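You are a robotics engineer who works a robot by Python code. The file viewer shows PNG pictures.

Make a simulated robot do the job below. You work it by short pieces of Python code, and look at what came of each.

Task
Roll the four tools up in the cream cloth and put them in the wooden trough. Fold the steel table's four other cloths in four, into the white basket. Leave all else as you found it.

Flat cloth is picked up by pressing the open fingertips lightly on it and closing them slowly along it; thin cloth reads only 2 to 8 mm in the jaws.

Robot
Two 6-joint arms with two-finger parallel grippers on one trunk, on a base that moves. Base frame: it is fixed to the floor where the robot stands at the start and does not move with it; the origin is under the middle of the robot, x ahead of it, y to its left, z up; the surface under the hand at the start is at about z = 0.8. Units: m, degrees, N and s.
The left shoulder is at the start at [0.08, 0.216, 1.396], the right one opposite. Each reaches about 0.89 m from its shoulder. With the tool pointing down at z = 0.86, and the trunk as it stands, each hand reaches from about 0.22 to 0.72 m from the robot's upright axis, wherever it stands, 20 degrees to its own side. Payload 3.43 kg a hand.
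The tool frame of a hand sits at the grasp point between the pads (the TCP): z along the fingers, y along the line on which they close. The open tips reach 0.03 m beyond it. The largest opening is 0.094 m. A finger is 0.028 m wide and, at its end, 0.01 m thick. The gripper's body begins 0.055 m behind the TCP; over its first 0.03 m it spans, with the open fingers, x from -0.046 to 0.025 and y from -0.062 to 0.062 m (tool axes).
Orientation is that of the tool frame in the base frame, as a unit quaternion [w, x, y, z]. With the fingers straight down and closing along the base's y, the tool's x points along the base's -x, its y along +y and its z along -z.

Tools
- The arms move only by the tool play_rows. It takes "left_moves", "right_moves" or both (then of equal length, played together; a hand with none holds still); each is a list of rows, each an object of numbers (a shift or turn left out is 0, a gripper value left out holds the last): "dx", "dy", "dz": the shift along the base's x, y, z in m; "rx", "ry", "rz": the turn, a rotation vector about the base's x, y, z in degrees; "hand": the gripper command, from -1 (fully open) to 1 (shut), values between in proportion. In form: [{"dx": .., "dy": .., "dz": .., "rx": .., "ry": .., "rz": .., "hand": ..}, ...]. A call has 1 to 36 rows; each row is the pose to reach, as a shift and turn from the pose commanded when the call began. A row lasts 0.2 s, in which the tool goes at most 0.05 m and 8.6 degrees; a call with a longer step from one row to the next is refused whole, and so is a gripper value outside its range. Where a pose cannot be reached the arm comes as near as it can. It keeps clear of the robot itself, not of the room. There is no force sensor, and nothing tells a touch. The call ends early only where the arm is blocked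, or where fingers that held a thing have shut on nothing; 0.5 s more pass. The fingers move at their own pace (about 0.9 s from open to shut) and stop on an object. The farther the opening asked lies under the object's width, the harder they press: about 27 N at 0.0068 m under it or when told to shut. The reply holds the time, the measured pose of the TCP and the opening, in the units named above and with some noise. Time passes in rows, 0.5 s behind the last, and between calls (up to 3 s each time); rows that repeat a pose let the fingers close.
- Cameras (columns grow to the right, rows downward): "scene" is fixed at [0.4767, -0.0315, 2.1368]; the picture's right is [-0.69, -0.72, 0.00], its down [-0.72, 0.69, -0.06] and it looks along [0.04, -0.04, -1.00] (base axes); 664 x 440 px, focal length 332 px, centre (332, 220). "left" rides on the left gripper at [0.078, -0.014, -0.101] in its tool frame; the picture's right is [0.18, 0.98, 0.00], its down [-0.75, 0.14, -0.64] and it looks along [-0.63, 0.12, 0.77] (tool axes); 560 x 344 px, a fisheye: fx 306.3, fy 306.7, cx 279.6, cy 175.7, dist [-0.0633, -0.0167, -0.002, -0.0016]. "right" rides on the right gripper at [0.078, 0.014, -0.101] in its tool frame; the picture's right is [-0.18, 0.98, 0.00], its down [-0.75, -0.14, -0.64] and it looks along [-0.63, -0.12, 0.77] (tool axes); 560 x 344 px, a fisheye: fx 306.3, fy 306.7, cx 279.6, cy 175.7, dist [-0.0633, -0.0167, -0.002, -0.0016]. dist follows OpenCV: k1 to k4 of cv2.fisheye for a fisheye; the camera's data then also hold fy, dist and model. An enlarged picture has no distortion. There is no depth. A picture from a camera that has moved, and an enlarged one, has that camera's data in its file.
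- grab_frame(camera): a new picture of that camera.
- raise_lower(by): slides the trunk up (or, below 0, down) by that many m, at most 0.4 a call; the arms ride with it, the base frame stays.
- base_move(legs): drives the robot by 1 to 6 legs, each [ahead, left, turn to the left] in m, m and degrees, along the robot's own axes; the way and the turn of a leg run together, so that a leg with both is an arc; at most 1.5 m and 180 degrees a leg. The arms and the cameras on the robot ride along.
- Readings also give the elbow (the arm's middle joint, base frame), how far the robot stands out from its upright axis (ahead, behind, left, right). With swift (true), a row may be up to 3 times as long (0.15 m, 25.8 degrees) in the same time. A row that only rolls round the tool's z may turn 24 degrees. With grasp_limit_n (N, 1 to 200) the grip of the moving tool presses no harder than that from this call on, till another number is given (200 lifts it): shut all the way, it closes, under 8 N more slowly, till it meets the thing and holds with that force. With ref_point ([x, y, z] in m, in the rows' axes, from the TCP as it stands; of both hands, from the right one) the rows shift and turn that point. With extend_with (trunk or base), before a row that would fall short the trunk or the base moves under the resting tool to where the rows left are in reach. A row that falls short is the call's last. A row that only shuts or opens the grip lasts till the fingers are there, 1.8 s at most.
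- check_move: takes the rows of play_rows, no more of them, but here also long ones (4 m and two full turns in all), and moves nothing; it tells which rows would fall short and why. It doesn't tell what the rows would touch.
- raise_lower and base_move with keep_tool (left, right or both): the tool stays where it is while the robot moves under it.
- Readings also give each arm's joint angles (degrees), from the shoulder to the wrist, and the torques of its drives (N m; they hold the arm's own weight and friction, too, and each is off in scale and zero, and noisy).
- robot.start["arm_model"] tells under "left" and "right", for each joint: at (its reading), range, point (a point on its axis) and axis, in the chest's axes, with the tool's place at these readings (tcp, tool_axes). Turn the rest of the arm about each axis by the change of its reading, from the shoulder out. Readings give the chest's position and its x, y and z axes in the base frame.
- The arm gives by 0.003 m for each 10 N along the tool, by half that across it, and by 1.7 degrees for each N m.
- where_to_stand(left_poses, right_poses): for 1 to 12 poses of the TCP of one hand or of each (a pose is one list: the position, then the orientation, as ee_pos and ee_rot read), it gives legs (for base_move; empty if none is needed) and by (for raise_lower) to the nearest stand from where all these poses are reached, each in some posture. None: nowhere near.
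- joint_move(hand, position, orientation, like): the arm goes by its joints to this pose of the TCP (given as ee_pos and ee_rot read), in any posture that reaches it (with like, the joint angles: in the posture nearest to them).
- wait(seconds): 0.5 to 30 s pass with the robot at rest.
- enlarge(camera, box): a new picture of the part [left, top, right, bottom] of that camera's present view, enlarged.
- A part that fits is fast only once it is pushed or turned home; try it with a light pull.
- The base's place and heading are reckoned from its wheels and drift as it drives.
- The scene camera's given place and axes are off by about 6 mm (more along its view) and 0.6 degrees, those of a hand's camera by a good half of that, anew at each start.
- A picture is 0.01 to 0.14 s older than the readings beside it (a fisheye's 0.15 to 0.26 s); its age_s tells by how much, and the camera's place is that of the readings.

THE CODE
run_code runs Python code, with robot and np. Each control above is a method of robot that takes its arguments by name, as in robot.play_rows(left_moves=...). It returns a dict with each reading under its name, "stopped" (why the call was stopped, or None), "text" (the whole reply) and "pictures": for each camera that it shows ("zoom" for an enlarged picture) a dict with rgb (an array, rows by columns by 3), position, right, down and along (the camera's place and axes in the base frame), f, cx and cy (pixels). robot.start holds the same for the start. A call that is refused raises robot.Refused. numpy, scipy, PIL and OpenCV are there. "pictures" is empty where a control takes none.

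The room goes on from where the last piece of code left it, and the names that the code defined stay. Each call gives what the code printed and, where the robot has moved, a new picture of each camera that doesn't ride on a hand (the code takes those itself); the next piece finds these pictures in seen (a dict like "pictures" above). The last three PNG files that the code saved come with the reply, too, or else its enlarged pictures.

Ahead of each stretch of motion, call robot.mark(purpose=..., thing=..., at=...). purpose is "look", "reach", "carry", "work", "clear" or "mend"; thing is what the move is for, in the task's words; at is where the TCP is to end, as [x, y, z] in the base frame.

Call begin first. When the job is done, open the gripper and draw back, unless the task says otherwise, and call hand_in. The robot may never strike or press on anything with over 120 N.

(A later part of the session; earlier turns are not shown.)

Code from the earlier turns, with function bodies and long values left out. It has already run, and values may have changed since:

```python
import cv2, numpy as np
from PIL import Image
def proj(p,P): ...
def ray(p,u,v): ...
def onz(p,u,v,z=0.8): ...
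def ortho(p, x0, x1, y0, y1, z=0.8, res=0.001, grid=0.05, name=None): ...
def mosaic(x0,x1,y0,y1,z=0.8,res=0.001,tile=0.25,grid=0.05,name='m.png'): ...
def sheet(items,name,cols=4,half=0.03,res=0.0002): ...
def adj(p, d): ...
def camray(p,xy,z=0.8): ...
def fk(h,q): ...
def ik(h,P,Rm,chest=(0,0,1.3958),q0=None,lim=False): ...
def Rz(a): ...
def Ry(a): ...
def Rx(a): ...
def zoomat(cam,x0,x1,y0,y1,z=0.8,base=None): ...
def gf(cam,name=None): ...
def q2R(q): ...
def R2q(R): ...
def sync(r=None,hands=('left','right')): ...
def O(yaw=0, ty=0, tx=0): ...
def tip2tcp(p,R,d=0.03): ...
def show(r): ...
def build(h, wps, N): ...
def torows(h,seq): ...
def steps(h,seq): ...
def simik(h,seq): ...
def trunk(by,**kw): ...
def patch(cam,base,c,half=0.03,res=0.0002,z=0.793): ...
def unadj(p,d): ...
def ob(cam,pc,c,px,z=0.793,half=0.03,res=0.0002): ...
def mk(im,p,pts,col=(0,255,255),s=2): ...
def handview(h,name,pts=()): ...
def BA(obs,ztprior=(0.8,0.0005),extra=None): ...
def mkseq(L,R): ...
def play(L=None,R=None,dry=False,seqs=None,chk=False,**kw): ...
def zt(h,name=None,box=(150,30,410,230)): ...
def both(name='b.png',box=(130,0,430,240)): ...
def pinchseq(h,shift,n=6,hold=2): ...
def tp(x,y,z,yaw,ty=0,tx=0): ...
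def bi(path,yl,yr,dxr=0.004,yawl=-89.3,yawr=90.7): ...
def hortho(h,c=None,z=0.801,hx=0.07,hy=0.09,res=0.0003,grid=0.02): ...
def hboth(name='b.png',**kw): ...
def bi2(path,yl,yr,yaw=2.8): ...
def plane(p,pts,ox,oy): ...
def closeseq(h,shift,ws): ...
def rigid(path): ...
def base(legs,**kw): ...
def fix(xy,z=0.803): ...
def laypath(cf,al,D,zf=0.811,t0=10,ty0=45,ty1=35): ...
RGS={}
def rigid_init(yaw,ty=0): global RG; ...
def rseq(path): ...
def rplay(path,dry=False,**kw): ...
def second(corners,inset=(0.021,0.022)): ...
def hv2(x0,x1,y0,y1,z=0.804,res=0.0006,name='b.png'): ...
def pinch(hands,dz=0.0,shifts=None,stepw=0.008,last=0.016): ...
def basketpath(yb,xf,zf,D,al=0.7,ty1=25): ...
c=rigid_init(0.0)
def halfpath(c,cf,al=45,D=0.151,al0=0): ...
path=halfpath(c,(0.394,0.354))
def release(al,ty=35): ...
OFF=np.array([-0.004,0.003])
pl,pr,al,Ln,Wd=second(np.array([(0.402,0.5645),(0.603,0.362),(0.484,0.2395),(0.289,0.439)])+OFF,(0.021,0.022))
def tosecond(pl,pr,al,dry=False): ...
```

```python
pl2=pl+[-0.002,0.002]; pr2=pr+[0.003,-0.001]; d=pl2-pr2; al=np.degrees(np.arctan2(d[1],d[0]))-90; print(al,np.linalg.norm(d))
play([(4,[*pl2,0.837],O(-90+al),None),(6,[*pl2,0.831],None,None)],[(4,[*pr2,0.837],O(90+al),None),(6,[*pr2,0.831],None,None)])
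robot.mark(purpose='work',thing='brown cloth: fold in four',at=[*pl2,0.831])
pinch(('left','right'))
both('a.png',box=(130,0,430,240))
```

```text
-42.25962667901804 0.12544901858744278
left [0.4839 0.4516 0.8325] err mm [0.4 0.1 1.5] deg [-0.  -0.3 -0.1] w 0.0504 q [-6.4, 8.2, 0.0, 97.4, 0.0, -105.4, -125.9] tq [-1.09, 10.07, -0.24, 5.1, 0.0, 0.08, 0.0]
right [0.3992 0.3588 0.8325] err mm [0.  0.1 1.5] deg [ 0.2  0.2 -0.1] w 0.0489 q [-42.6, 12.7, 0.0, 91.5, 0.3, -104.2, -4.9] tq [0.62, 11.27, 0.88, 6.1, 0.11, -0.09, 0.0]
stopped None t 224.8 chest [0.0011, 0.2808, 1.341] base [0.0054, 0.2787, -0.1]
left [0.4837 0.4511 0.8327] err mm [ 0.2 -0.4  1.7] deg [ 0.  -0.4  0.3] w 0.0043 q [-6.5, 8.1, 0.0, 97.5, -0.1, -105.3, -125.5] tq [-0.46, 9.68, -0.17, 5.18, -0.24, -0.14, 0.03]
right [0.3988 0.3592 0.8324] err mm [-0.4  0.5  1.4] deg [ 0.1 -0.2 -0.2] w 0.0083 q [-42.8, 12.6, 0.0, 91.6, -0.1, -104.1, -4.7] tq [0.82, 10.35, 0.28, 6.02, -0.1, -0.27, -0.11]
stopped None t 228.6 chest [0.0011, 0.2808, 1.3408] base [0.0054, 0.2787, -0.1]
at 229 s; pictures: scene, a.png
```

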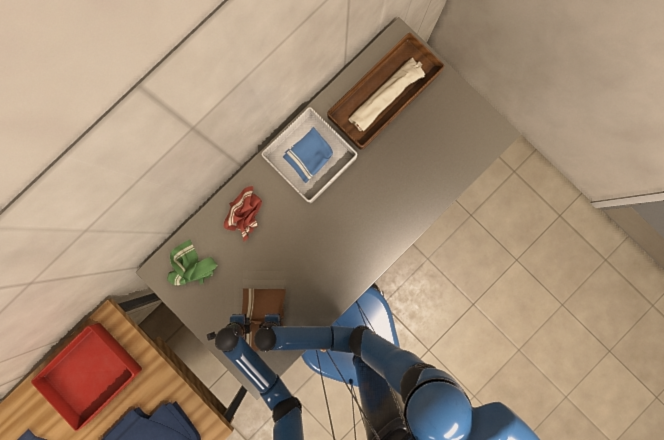

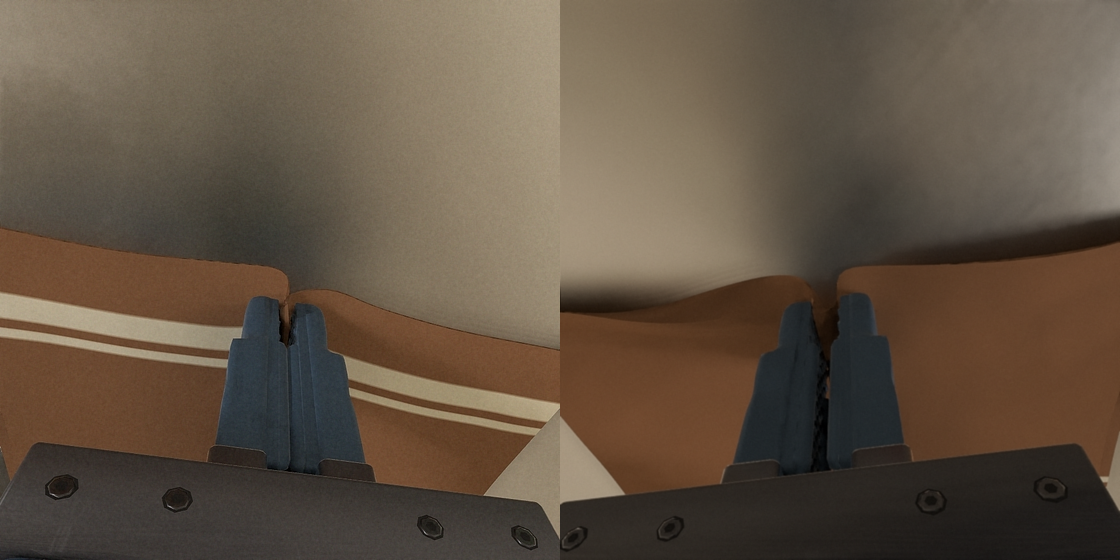

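```python
c=rigid_init(al); print(c)
def quarterlift(c,al,yend):
    return [(4,c+[0,0,0.04],al,10,None),(8,c+[0.008,0,0.09],al+6,26,None),(11,[c[0]+0.018,c[1]-0.008,0.94],al+18,36,None),(19,[0.51,yend,0.978],0,43,None)]
path=quarterlift(c,al,0.335)
rplay(path,dry=True); rplay(path)
both('a.png',box=(110,0,450,240))
```

```text
[0.4414 0.4051 0.801 ]
left n 19 step 0.018 5.8 ikerr 0.00 qmin [ -20.   -7.    0.   98.  -14. -105. -127.] qmax [  4.   8.   0. 135.  18. -87. -75.]
right n 19 step 0.019 5.8 ikerr 0.00 qmin [ -56.    5.    0.   92.  -38. -113.  -61.] qmax [-38.  14.   0. 123.  -1. -92.  -3.]
left [0.4896 0.3971 0.9993] err mm [ 0.1 -0.6 -0.6] deg [ 0.  -0.   0.2] w 0.0042 q [-20.5, -3.2, 0.0, 132.5, -13.9, -88.3, -74.2] tq [-0.15, 7.78, -0.49, 7.02, -0.2, 0.86, -0.02]
right [0.4898 0.2718 0.9999] err mm [ 0.3 -0.5 -0. ] deg [-0.1  0.2  0.2] w 0.0029 q [-37.4, 4.6, 0.0, 123.7, -24.2, -91.8, -61.6] tq [0.58, 11.06, 0.78, 7.9, -0.39, 0.6, -0.08]
stopped None t 232.8 chest [0.002, 0.281, 1.3408] base [0.0054, 0.2787, -0.1]
at 233 s; pictures: scene, a.png
```

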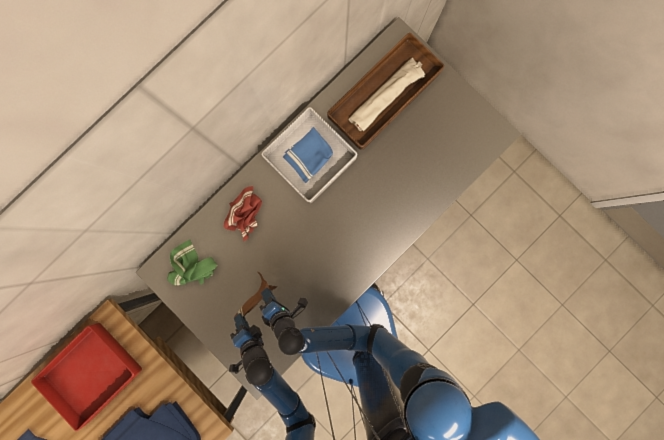

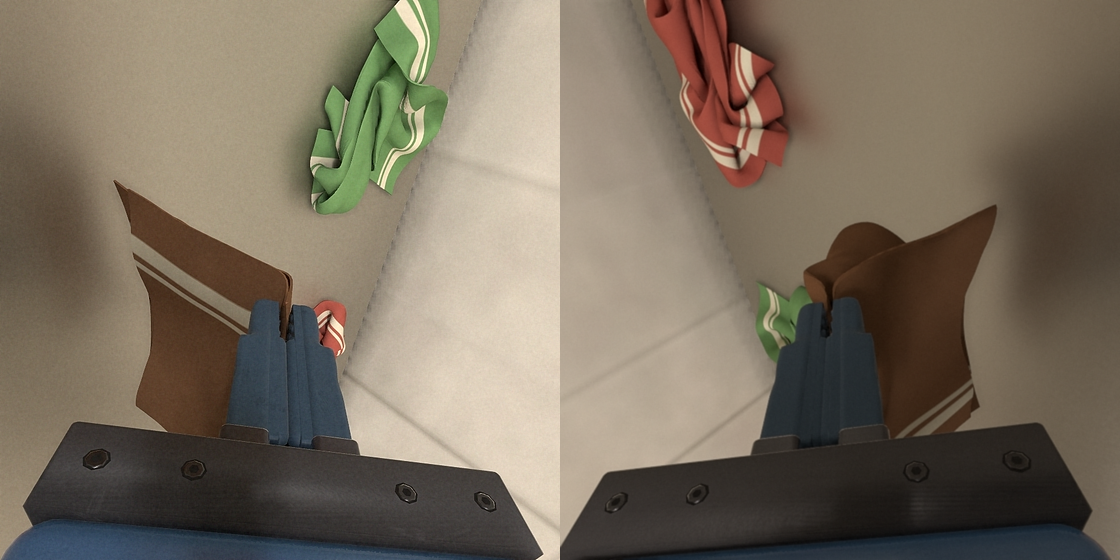

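```python
Lp=gf('left'); Rp=gf('right')
G1=zoomat('left',0.72,0.89,0.38,0.57,0.82,Lp); Rd1=zoomat('right',0.72,0.88,0.06,0.26,0.82,Rp)
Image.fromarray(np.hstack([G1['rgb'],Rd1['rgb']])).resize((1600,800),Image.BICUBIC).save('a.png')
GS=mosaic(0.69,0.92,0.36,0.59,z=0.815,res=0.00025,tile=0.12,grid=0.02,name='g.png');
RS=mosaic(0.69,0.92,0.04,0.28,z=0.815,res=0.00025,tile=0.12,grid=0.02,name='r.png');
```

```text
at 234 s; pictures: a.png, g.png, r.png
```

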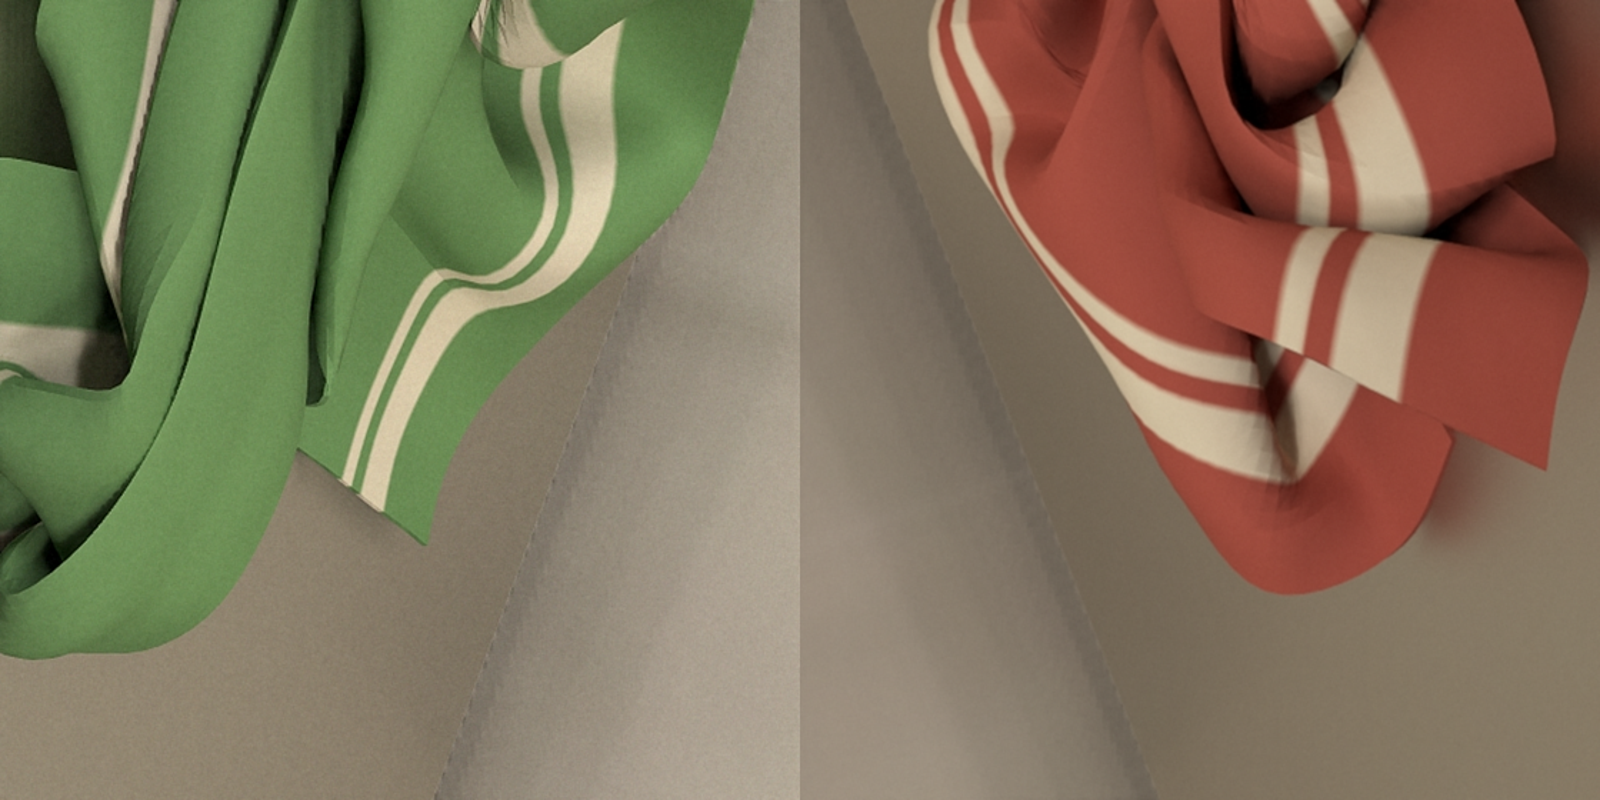

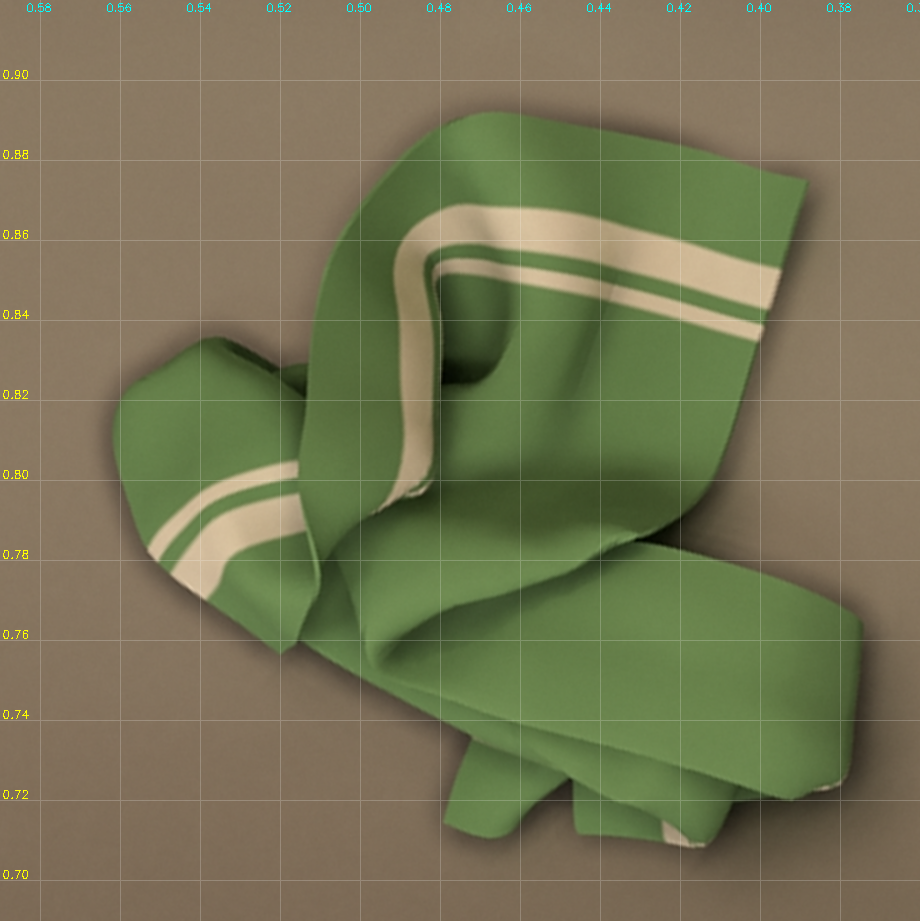

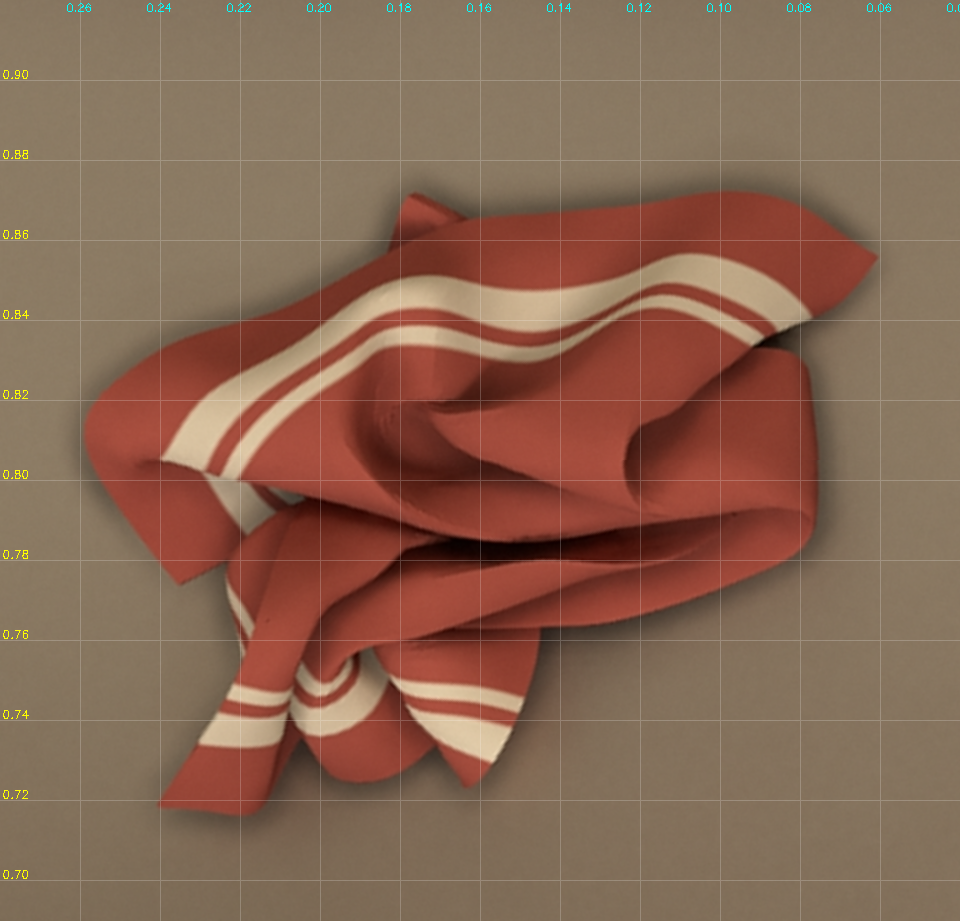

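```python
G1=zt('left',box=(280,0,450,130)); Rd1=zt('right',box=(160,0,300,110))
Image.fromarray(np.hstack([G1['rgb'],Rd1['rgb']])).resize((1600,800),Image.BICUBIC).save('a.png')
robot.mark(purpose='carry',thing='brown cloth, folded in four, into the white basket',at=[0.72,-0.12,0.853])
base([[0,-0.48,0]])
c=rigid_init(0,43); print(c)
rplay([(6,[0.62,-0.17,1.005],0.7,46,None),(14,[0.845,-0.181,1.0],0.7,49,None)])
hv2(0.6,0.97,-0.36,0.0,z=0.858,res=0.0006)
```

```text
left [ 0.493  -0.0797  0.9997] err mm [0. 0. 0.] deg [0. 0. 0.] w 0.0042 q [-20.4, -3.1, 0.0, 132.5, -13.8, -88.3, -74.3] tq [-0.55, 8.3, -0.06, 7.28, -0.27, 0.78, -0.01]
right [ 0.4929 -0.2048  0.9995] err mm [0. 0. 0.] deg [0. 0. 0.] w 0.0029 q [-37.5, 4.7, 0.0, 123.6, -24.4, -91.7, -61.5] tq [0.57, 10.38, 0.61, 7.74, -0.48, 0.7, -0.11]
stopped None t 237.5 chest [0.0051, -0.1953, 1.3408] base [0.0012, -0.1956, -0.2]
[ 0.5134 -0.1422  0.9776]
left [ 0.8211 -0.1183  1.0196] err mm [-0.6  0.5 -0.2] deg [-0.1  0.1  0.1] w 0.0042 q [-13.5, 44.8, 0.0, 59.9, -12.8, -57.4, -73.4] tq [-0.52, 23.84, -0.38, 7.89, -0.3, 0.98, 0.0]
right [ 0.8232 -0.2437  1.0196] err mm [ 0.1  0.2 -0. ] deg [ 0.1 -0.1  0.1] w 0.0029 q [-15.8, 46.6, 0.0, 56.4, -13.4, -55.9, -72.3] tq [0.49, 22.8, 0.56, 8.2, -0.39, 0.86, -0.13]
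stopped None t 241.0 chest [0.0051, -0.195, 1.3408] base [0.0011, -0.1954, -0.2]
at 242 s; pictures: scene, a.png, b.png
```

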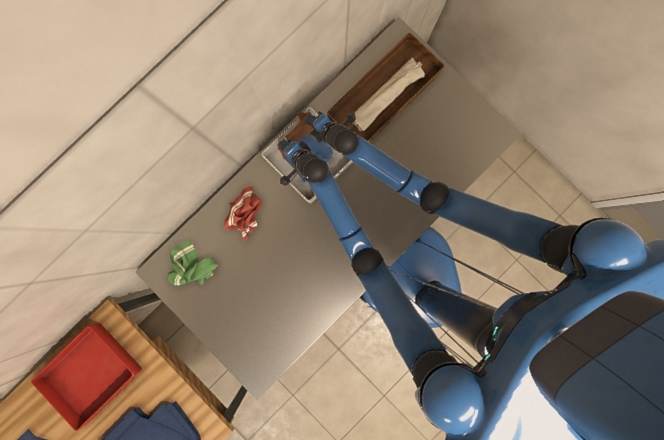

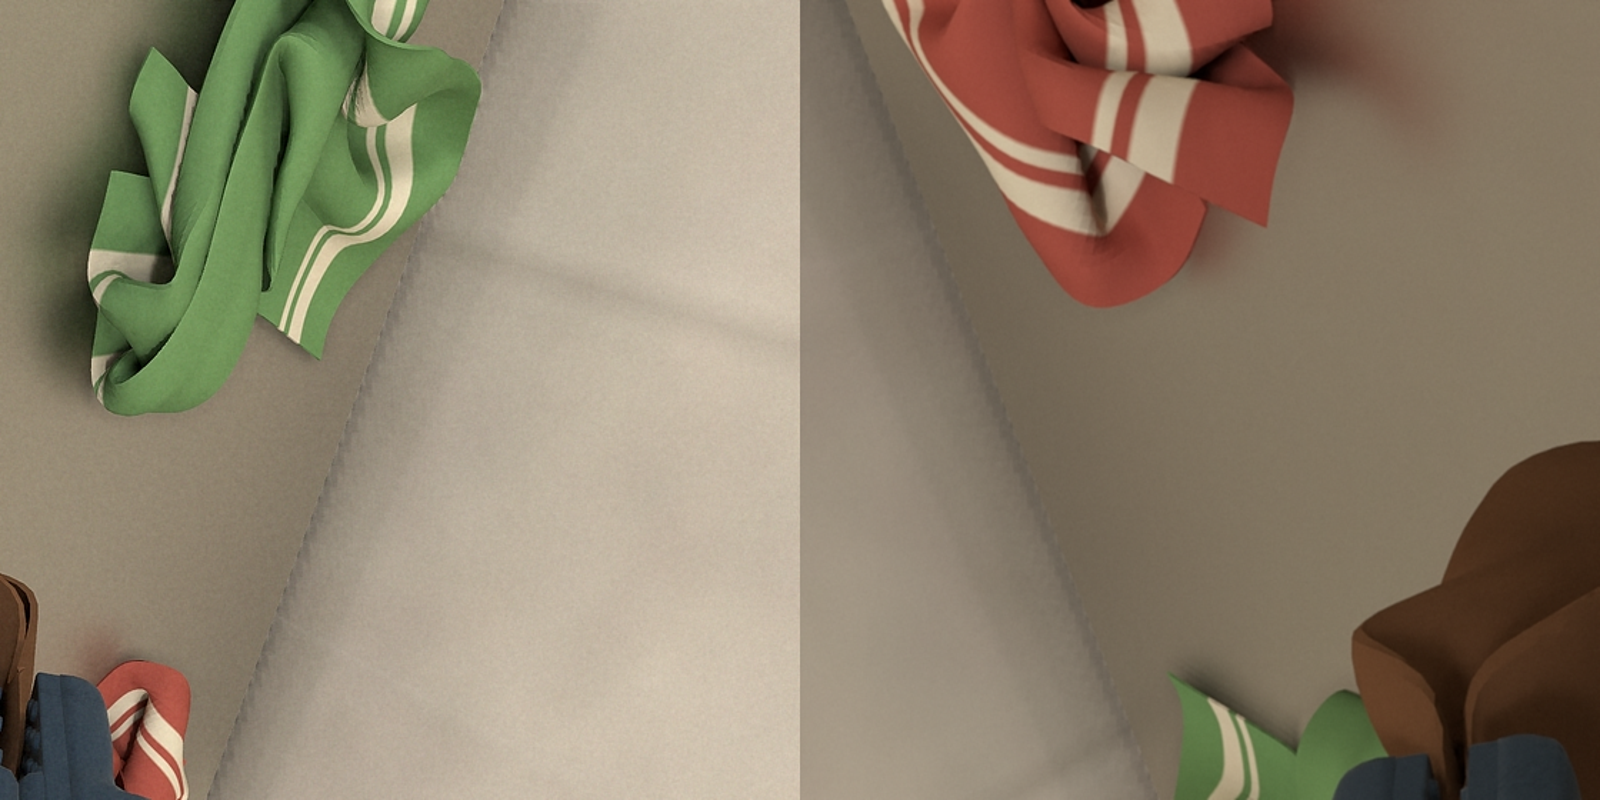

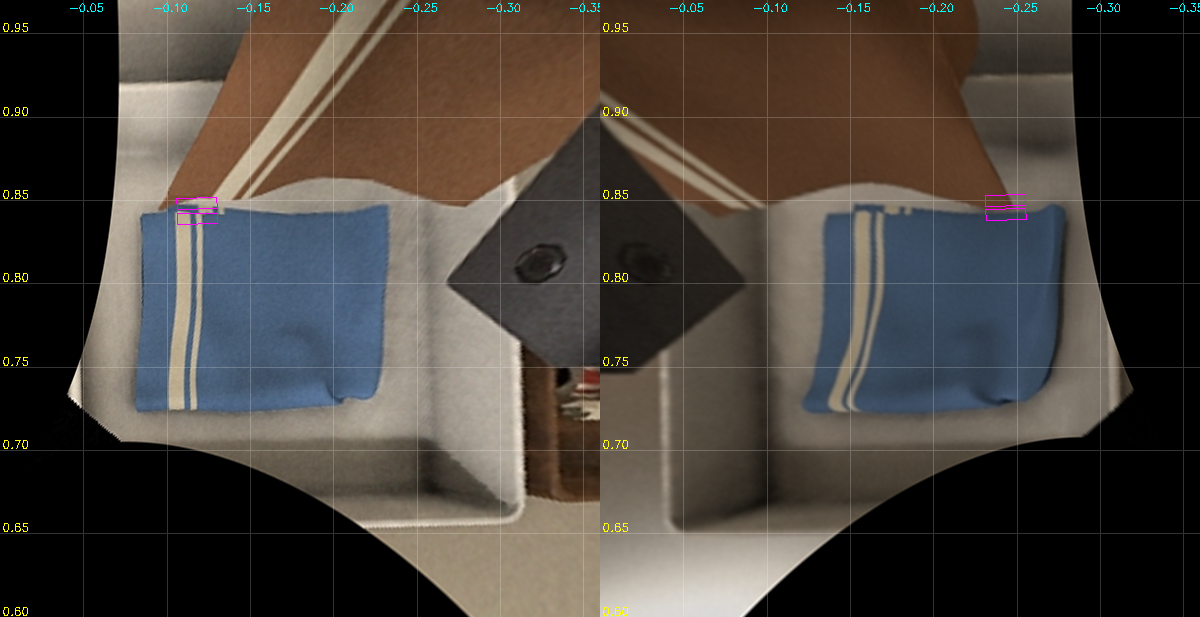

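```python
yb=-0.178
path=[(4,[0.864,yb,0.962],0.7,49,None),(7,[0.846,yb,0.935],0.7,46,None),(11,[0.81,yb,0.90],0.7,40,None),(15,[0.775,yb,0.865],0.7,34,None),(19,[0.743,yb,0.836],0.7,29,None)]
rplay(path,dry=True); rplay(path)
both('a.png',box=(60,0,500,260))
mosaic(0.6,0.97,-0.36,0.0,z=0.82,res=0.0005,grid=0.05,name='m.png');
```

```text
left n 19 step 0.014 1.6 ikerr 0.00 qmin [-14.  36.   0.  45. -14. -64. -73.] qmax [-13.  49.   0.  58.  -8. -46. -71.]
right n 19 step 0.014 1.6 ikerr 0.00 qmin [-17.  38.   0.  39. -16. -62. -72.] qmax [-16.  52.   0.  54.  -9. -44. -68.]
left [ 0.7274 -0.1162  0.862 ] err mm [-0.4 -0.5 -0.4] deg [ 0.  -0.2 -0.1] w 0.004 q [-14.2, 35.6, 0.0, 56.4, -8.0, -63.9, -73.4] tq [-0.73, 21.27, -0.19, 7.71, -0.29, 0.56, 0.05]
right [ 0.7294 -0.2413  0.862 ] err mm [ 0.2 -0.5 -0.2] deg [-0.1 -0.1 -0. ] w 0.0027 q [-17.2, 38.2, 0.0, 51.8, -8.9, -62.4, -71.3] tq [1.95, 20.07, 0.87, 8.05, -0.14, 0.33, -0.12]
stopped None t 247.3 chest [0.0052, -0.1949, 1.3408] base [0.0012, -0.1954, -0.2]
at 247 s; pictures: scene, a.png, m.png
```

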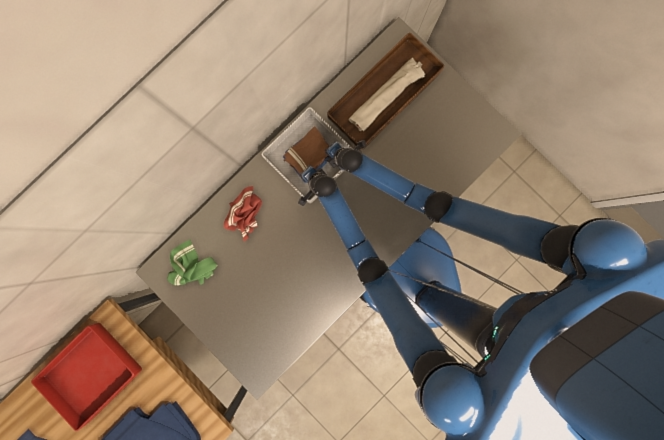

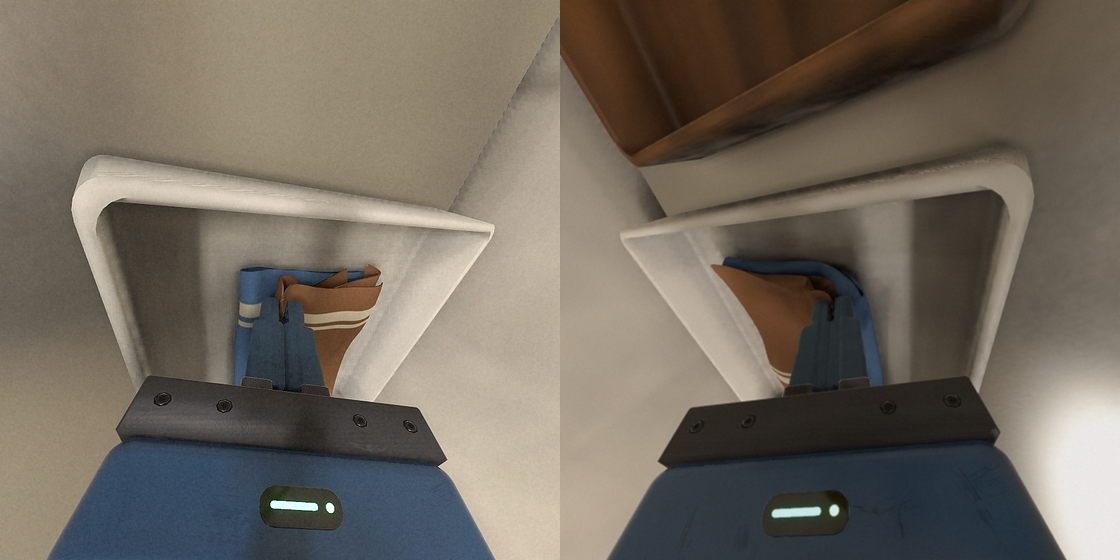

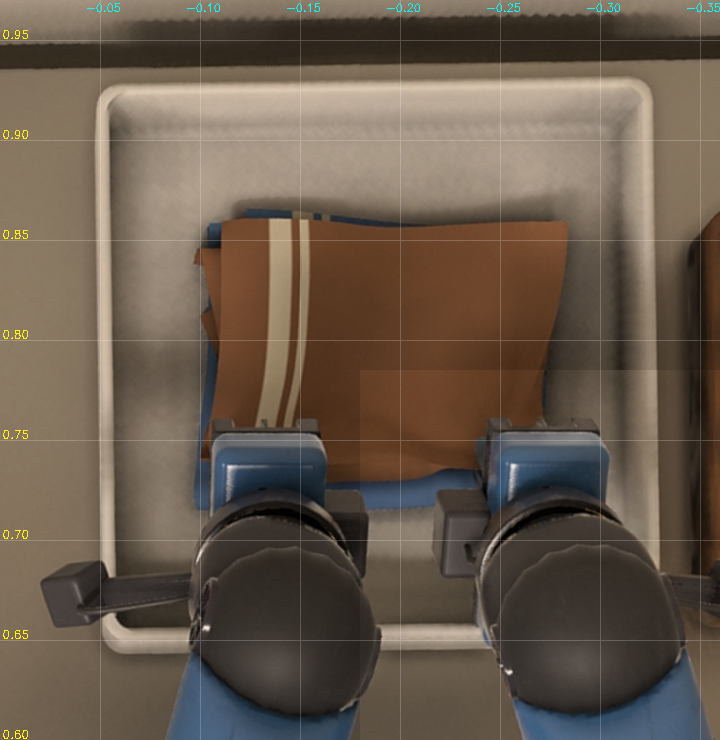

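```python
a=zt('left',box=(230,90,370,180))['rgb']; b=zt('right',box=(180,80,330,180))['rgb']; Image.fromarray(np.hstack([a,b])).resize((1600,800),Image.BICUBIC).save('a.png')
mosaic(0.72,0.88,-0.2,-0.07,z=0.82,res=0.0002,tile=0.09,grid=0.02,name='m.png');
```

```text
at 247 s; pictures: a.png, m.png
```

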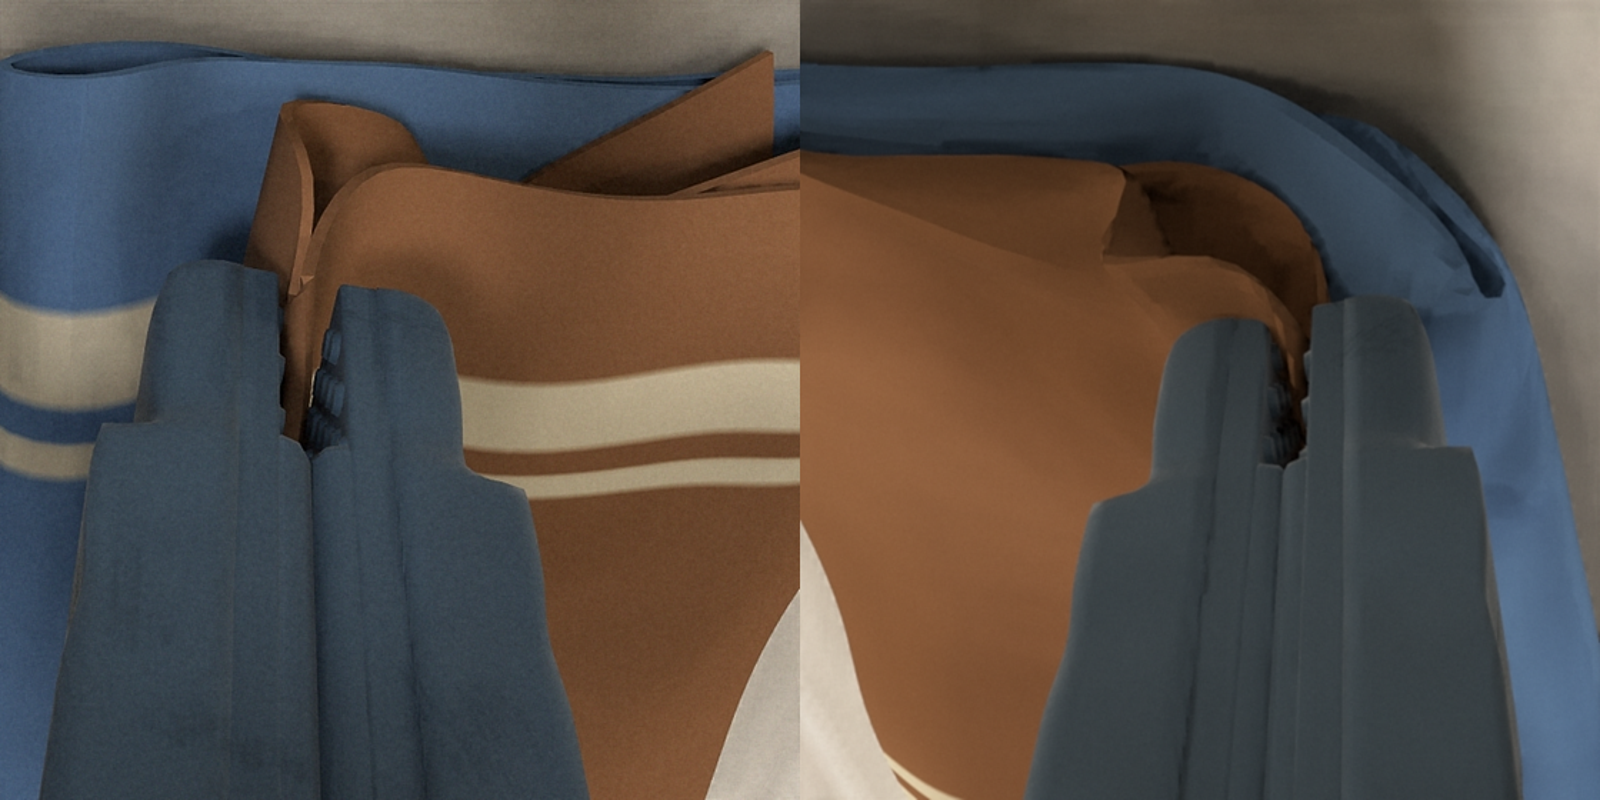

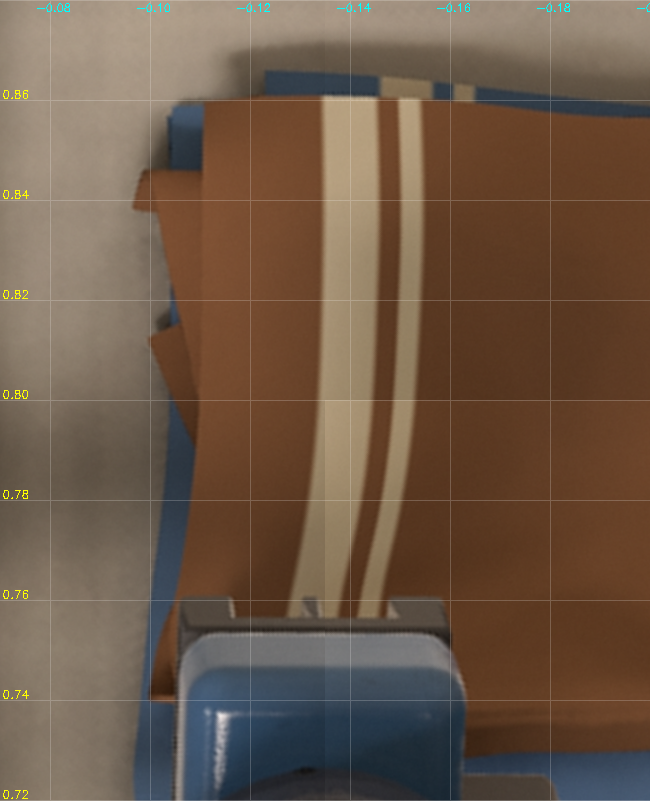

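```python
im=Lp['rgb'][40:200,150:310]; a=cv2.resize(im,None,fx=5,fy=5,interpolation=cv2.INTER_CUBIC)
def drawz(a,p,x,y,ox,oy,s):
    for z in np.arange(0.82,0.99,0.02):
        u,v=proj(p,[x,y,z]); cv2.circle(a,(int((u-ox)*s),int((v-oy)*s)),3,(0,255,255),-1); cv2.putText(a,'%.2f'%z,(int((u-ox)*s)+4,int((v-oy)*s)-4),0,0.45,(255,255,255),1)
drawz(a,Lp,0.512,0.425,150,40,5)
im=Rp['rgb'][40:200,250:410]; b=cv2.resize(im,None,fx=5,fy=5,interpolation=cv2.INTER_CUBIC)
drawz(b,Rp,0.512,0.25,250,40,5)
Image.fromarray(np.hstack([a,b])).save('a.png')
```

```text
at 247 s; pictures: a.png
```

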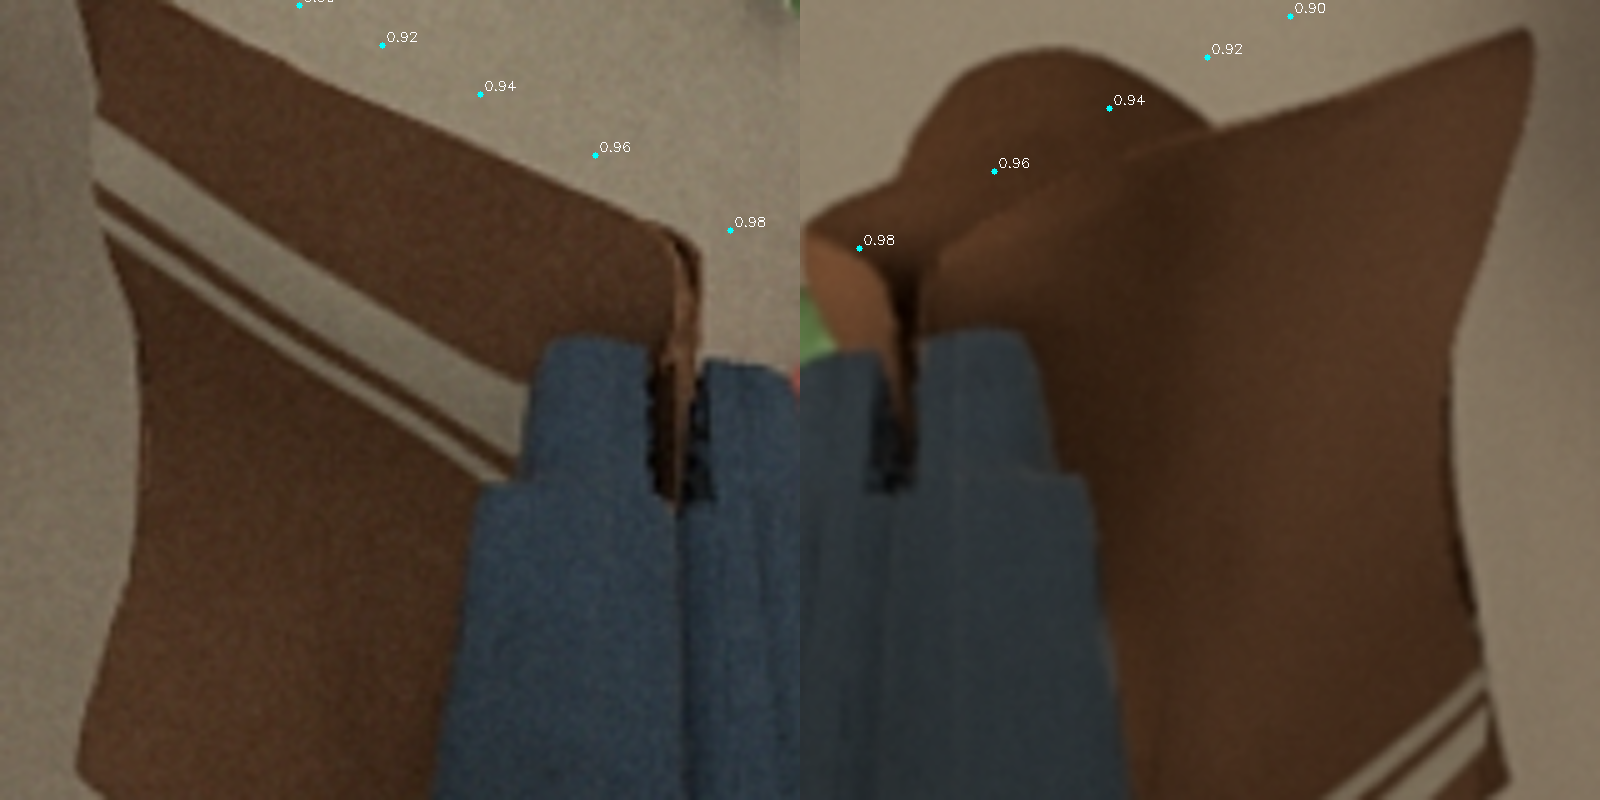

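```python
a=cv2.resize(Lp['rgb'][10:210,120:320],None,fx=4,fy=4,interpolation=cv2.INTER_CUBIC); b=cv2.resize(Rp['rgb'][20:220,250:450],None,fx=4,fy=4,interpolation=cv2.INTER_CUBIC)
Image.fromarray(np.clip(np.hstack([a,b])*1.5,0,255).astype(np.uint8)).save('a.png')
def tri(*obs):
    A=np.zeros((3,3)); b=np.zeros(3); rs=[]
    for o in obs:
        if len(o)==3: p,u,v=o; d=ray(p,u,v); c=p['position']
        else: c,d=o
        M=np.eye(3)-np.outer(d,d); A+=M; b+=M@c; rs.append((M,c))
    P=np.linalg.solve(A,b); return P,[round(float(np.linalg.norm(M@(P-c))),4) for M,c in rs]
```

```text
at 247 s; pictures: a.png
```

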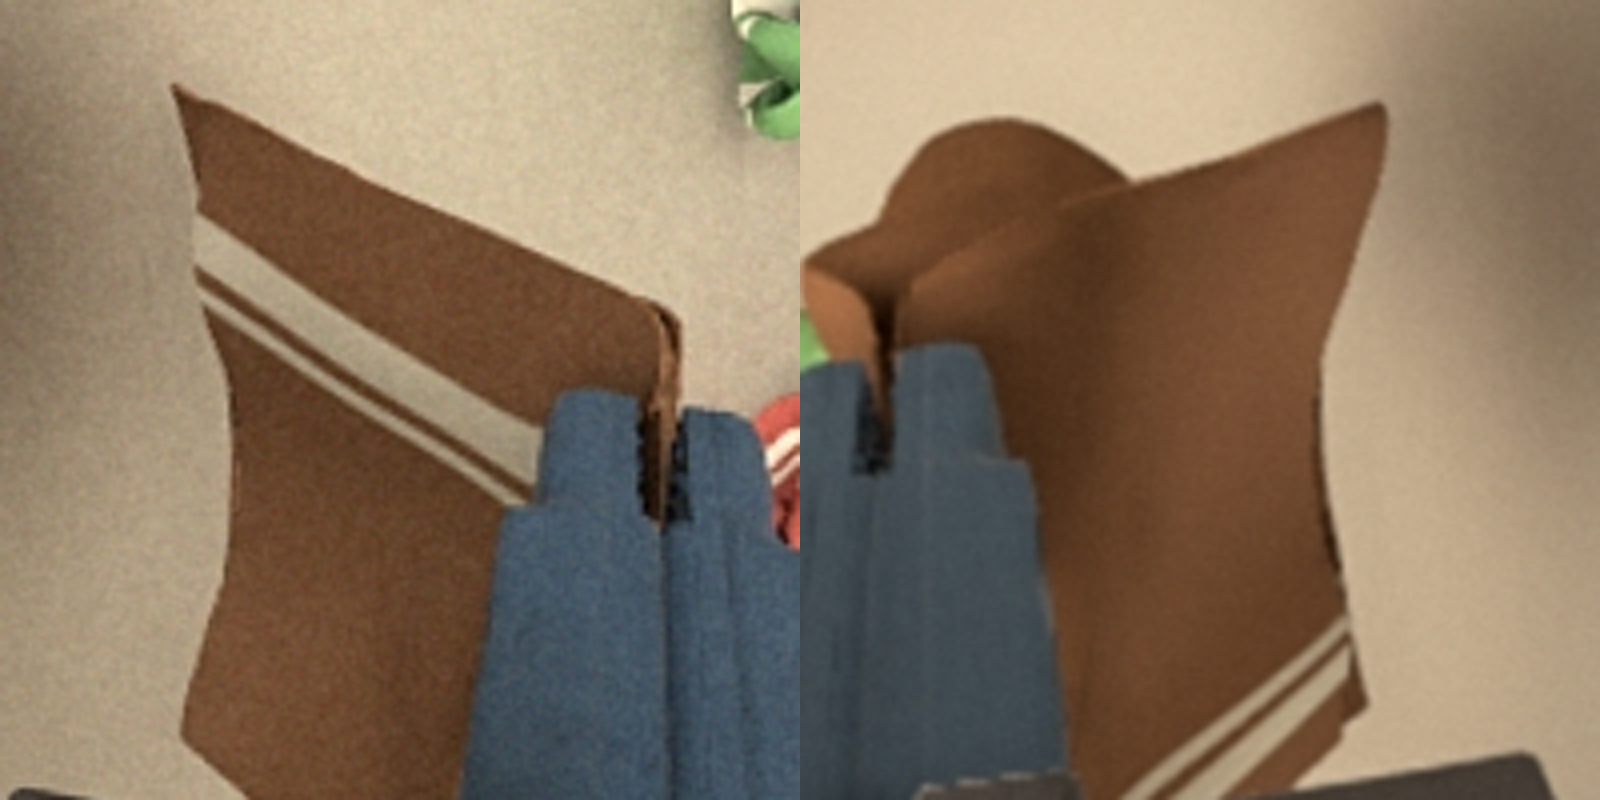

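```python
f=lambda p,u,v,ox,oy:(p,ox+u/4-0.5,oy+v/4-0.5)
print('inner left',tri(f(Lp,172,85,120,10),f(Rp,1368-800,706,250,20)))
print('outer stripe end',tri(f(Lp,196,213,120,10),f(Rp,1348-800,675,250,20)))
print('outer corner',tri(f(Lp,190,105,120,10),f(Rp,1343-800,737,250,20)))
print('right corner',tri(f(Lp,180,737,120,10),f(Rp,1383-800,103,250,20)))
```

```text
inner left (array([0.4977, 0.424 , 0.8522]), [0.0005, 0.0005])
outer stripe end (array([0.498 , 0.401 , 0.8666]), [0.0003, 0.0003])
outer corner (array([0.4969, 0.423 , 0.8661]), [0.0015, 0.0015])
right corner (array([0.4949, 0.2601, 0.8577]), [0.0009, 0.0009])
at 247 s; pictures: none, as the robot has not moved
```

```python
rplay([(6,[0.721,yb,0.835],0.7,36,None)])
a=zt('left',box=(230,90,370,180))['rgb']; b=zt('right',box=(180,80,330,180))['rgb']; Image.fromarray(np.hstack([a,b])).resize((1400,700),Image.BICUBIC).save('a.png')
mosaic(0.68,0.9,-0.31,-0.07,z=0.82,res=0.0003,tile=0.12,grid=0.02,name='m.png');
```

```text
left [ 0.7027 -0.116   0.8594] err mm [-0.  -0.3 -0. ] deg [-0.1  0.   0.2] w 0.0042 q [-15.5, 26.8, 0.0, 68.4, -10.9, -60.8, -71.1] tq [-0.41, 18.61, -0.35, 7.4, -0.14, 0.49, -0.08]
right [ 0.7044 -0.2413  0.8595] err mm [ 0.3 -0.5  0.3] deg [-0.3  0.3 -0.1] w 0.0029 q [-18.7, 29.1, 0.0, 64.7, -12.0, -60.3, -69.2] tq [1.55, 18.9, 1.41, 8.27, -0.17, 0.56, -0.04]
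stopped None t 249.0 chest [0.0053, -0.1949, 1.3408] base [0.0011, -0.1954, -0.2]
at 249 s; pictures: scene, a.png, m.png
```

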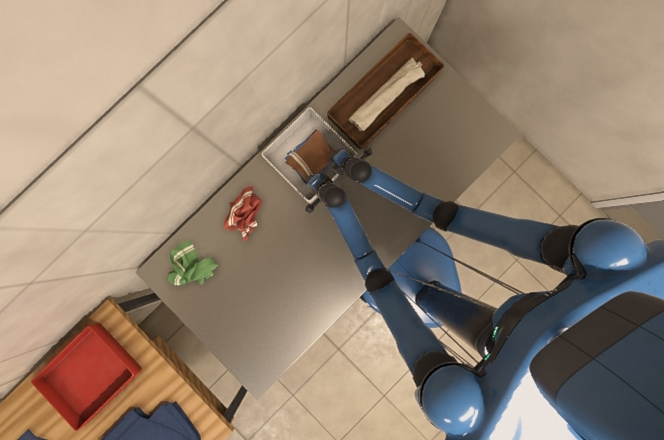

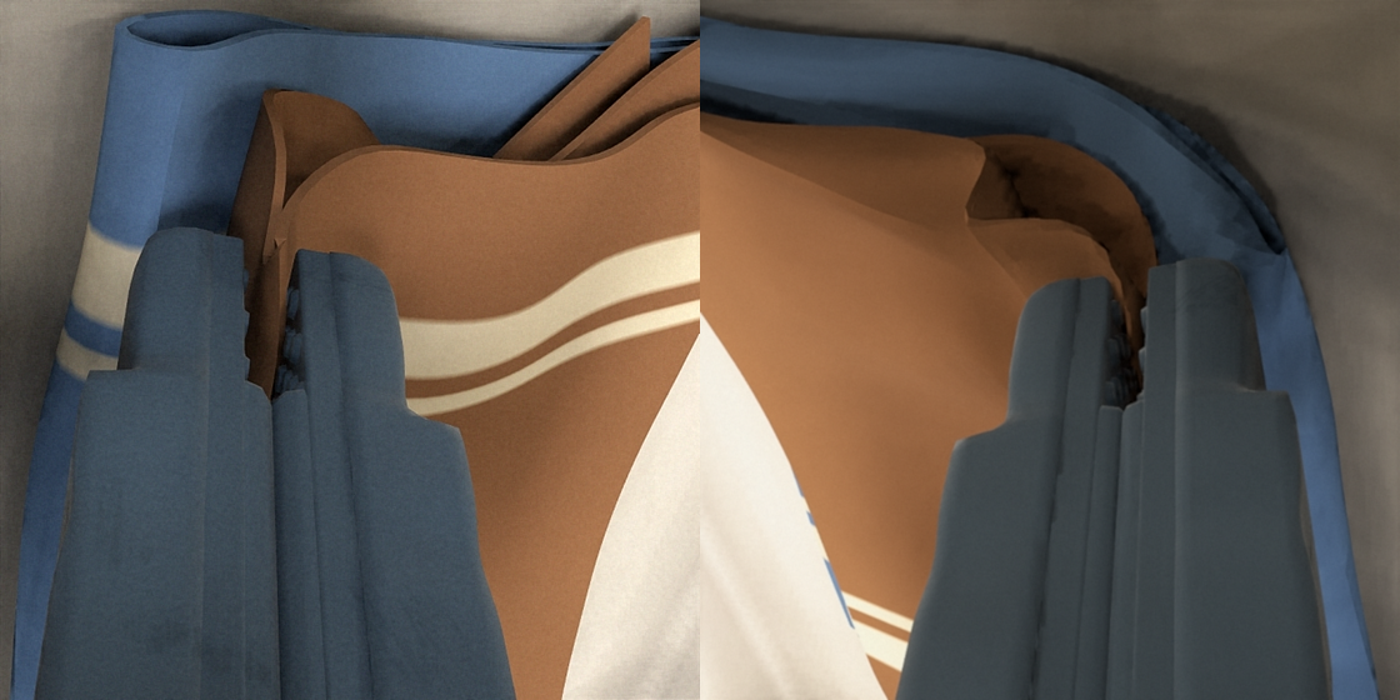

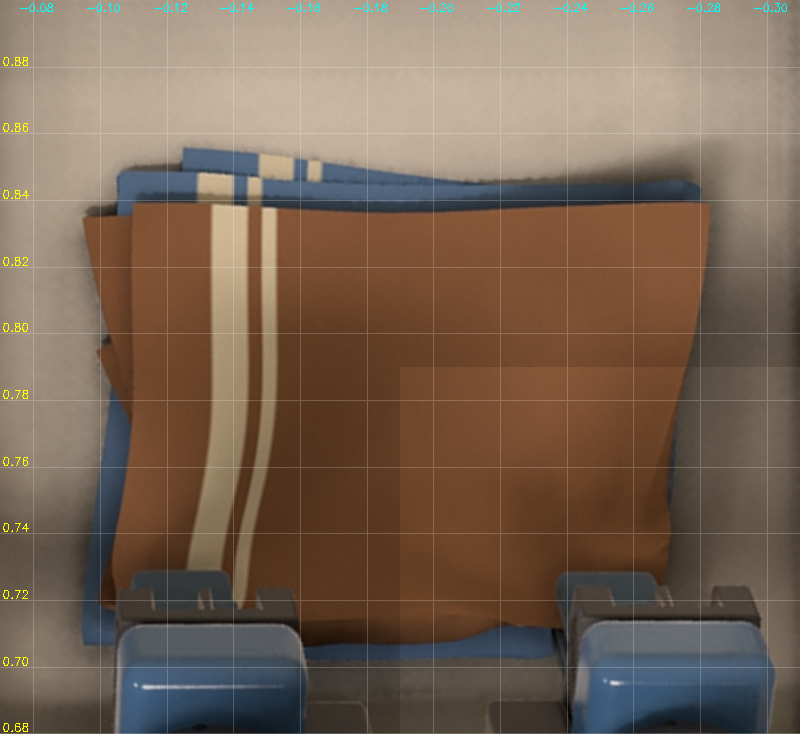

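```python
robot.mark(purpose='mend',thing='brown cloth: pleat in the lowest layer',at=[0.71,-0.116,0.86])
rplay([(4,[0.765,yb,0.875],0.7,40,None),(8,[0.82,yb,0.925],0.7,46,None),(12,[0.868,yb,0.968],0.7,50,None)])
a=zt('left',box=(130,10,350,210)); b=zt('right',box=(210,10,430,210)); Image.fromarray(np.hstack([a['rgb'],b['rgb']])).resize((1400,700),Image.BICUBIC).save('a.png')
HA,HB=a,b
```

```text
left [ 0.8445 -0.1163  0.9873] err mm [ 0.2 -0.5 -0.1] deg [0.1 0.  0.1] w 0.004 q [-12.9, 49.2, 0.0, 45.2, -14.7, -46.2, -70.9] tq [-0.54, 23.89, -0.19, 8.41, -0.26, 0.84, -0.02]
right [ 0.8456 -0.2418  0.9867] err mm [-0.2 -0.9 -0.5] deg [-0.2 -0.1  0. ] w 0.0027 q [-15.5, 51.8, 0.0, 40.0, -16.3, -44.0, -68.5] tq [1.29, 24.93, 0.76, 9.08, -0.24, 0.72, -0.13]
stopped None t 251.8 chest [0.0053, -0.1949, 1.3408] base [0.0011, -0.1954, -0.2]
at 252 s; pictures: scene, a.png
```

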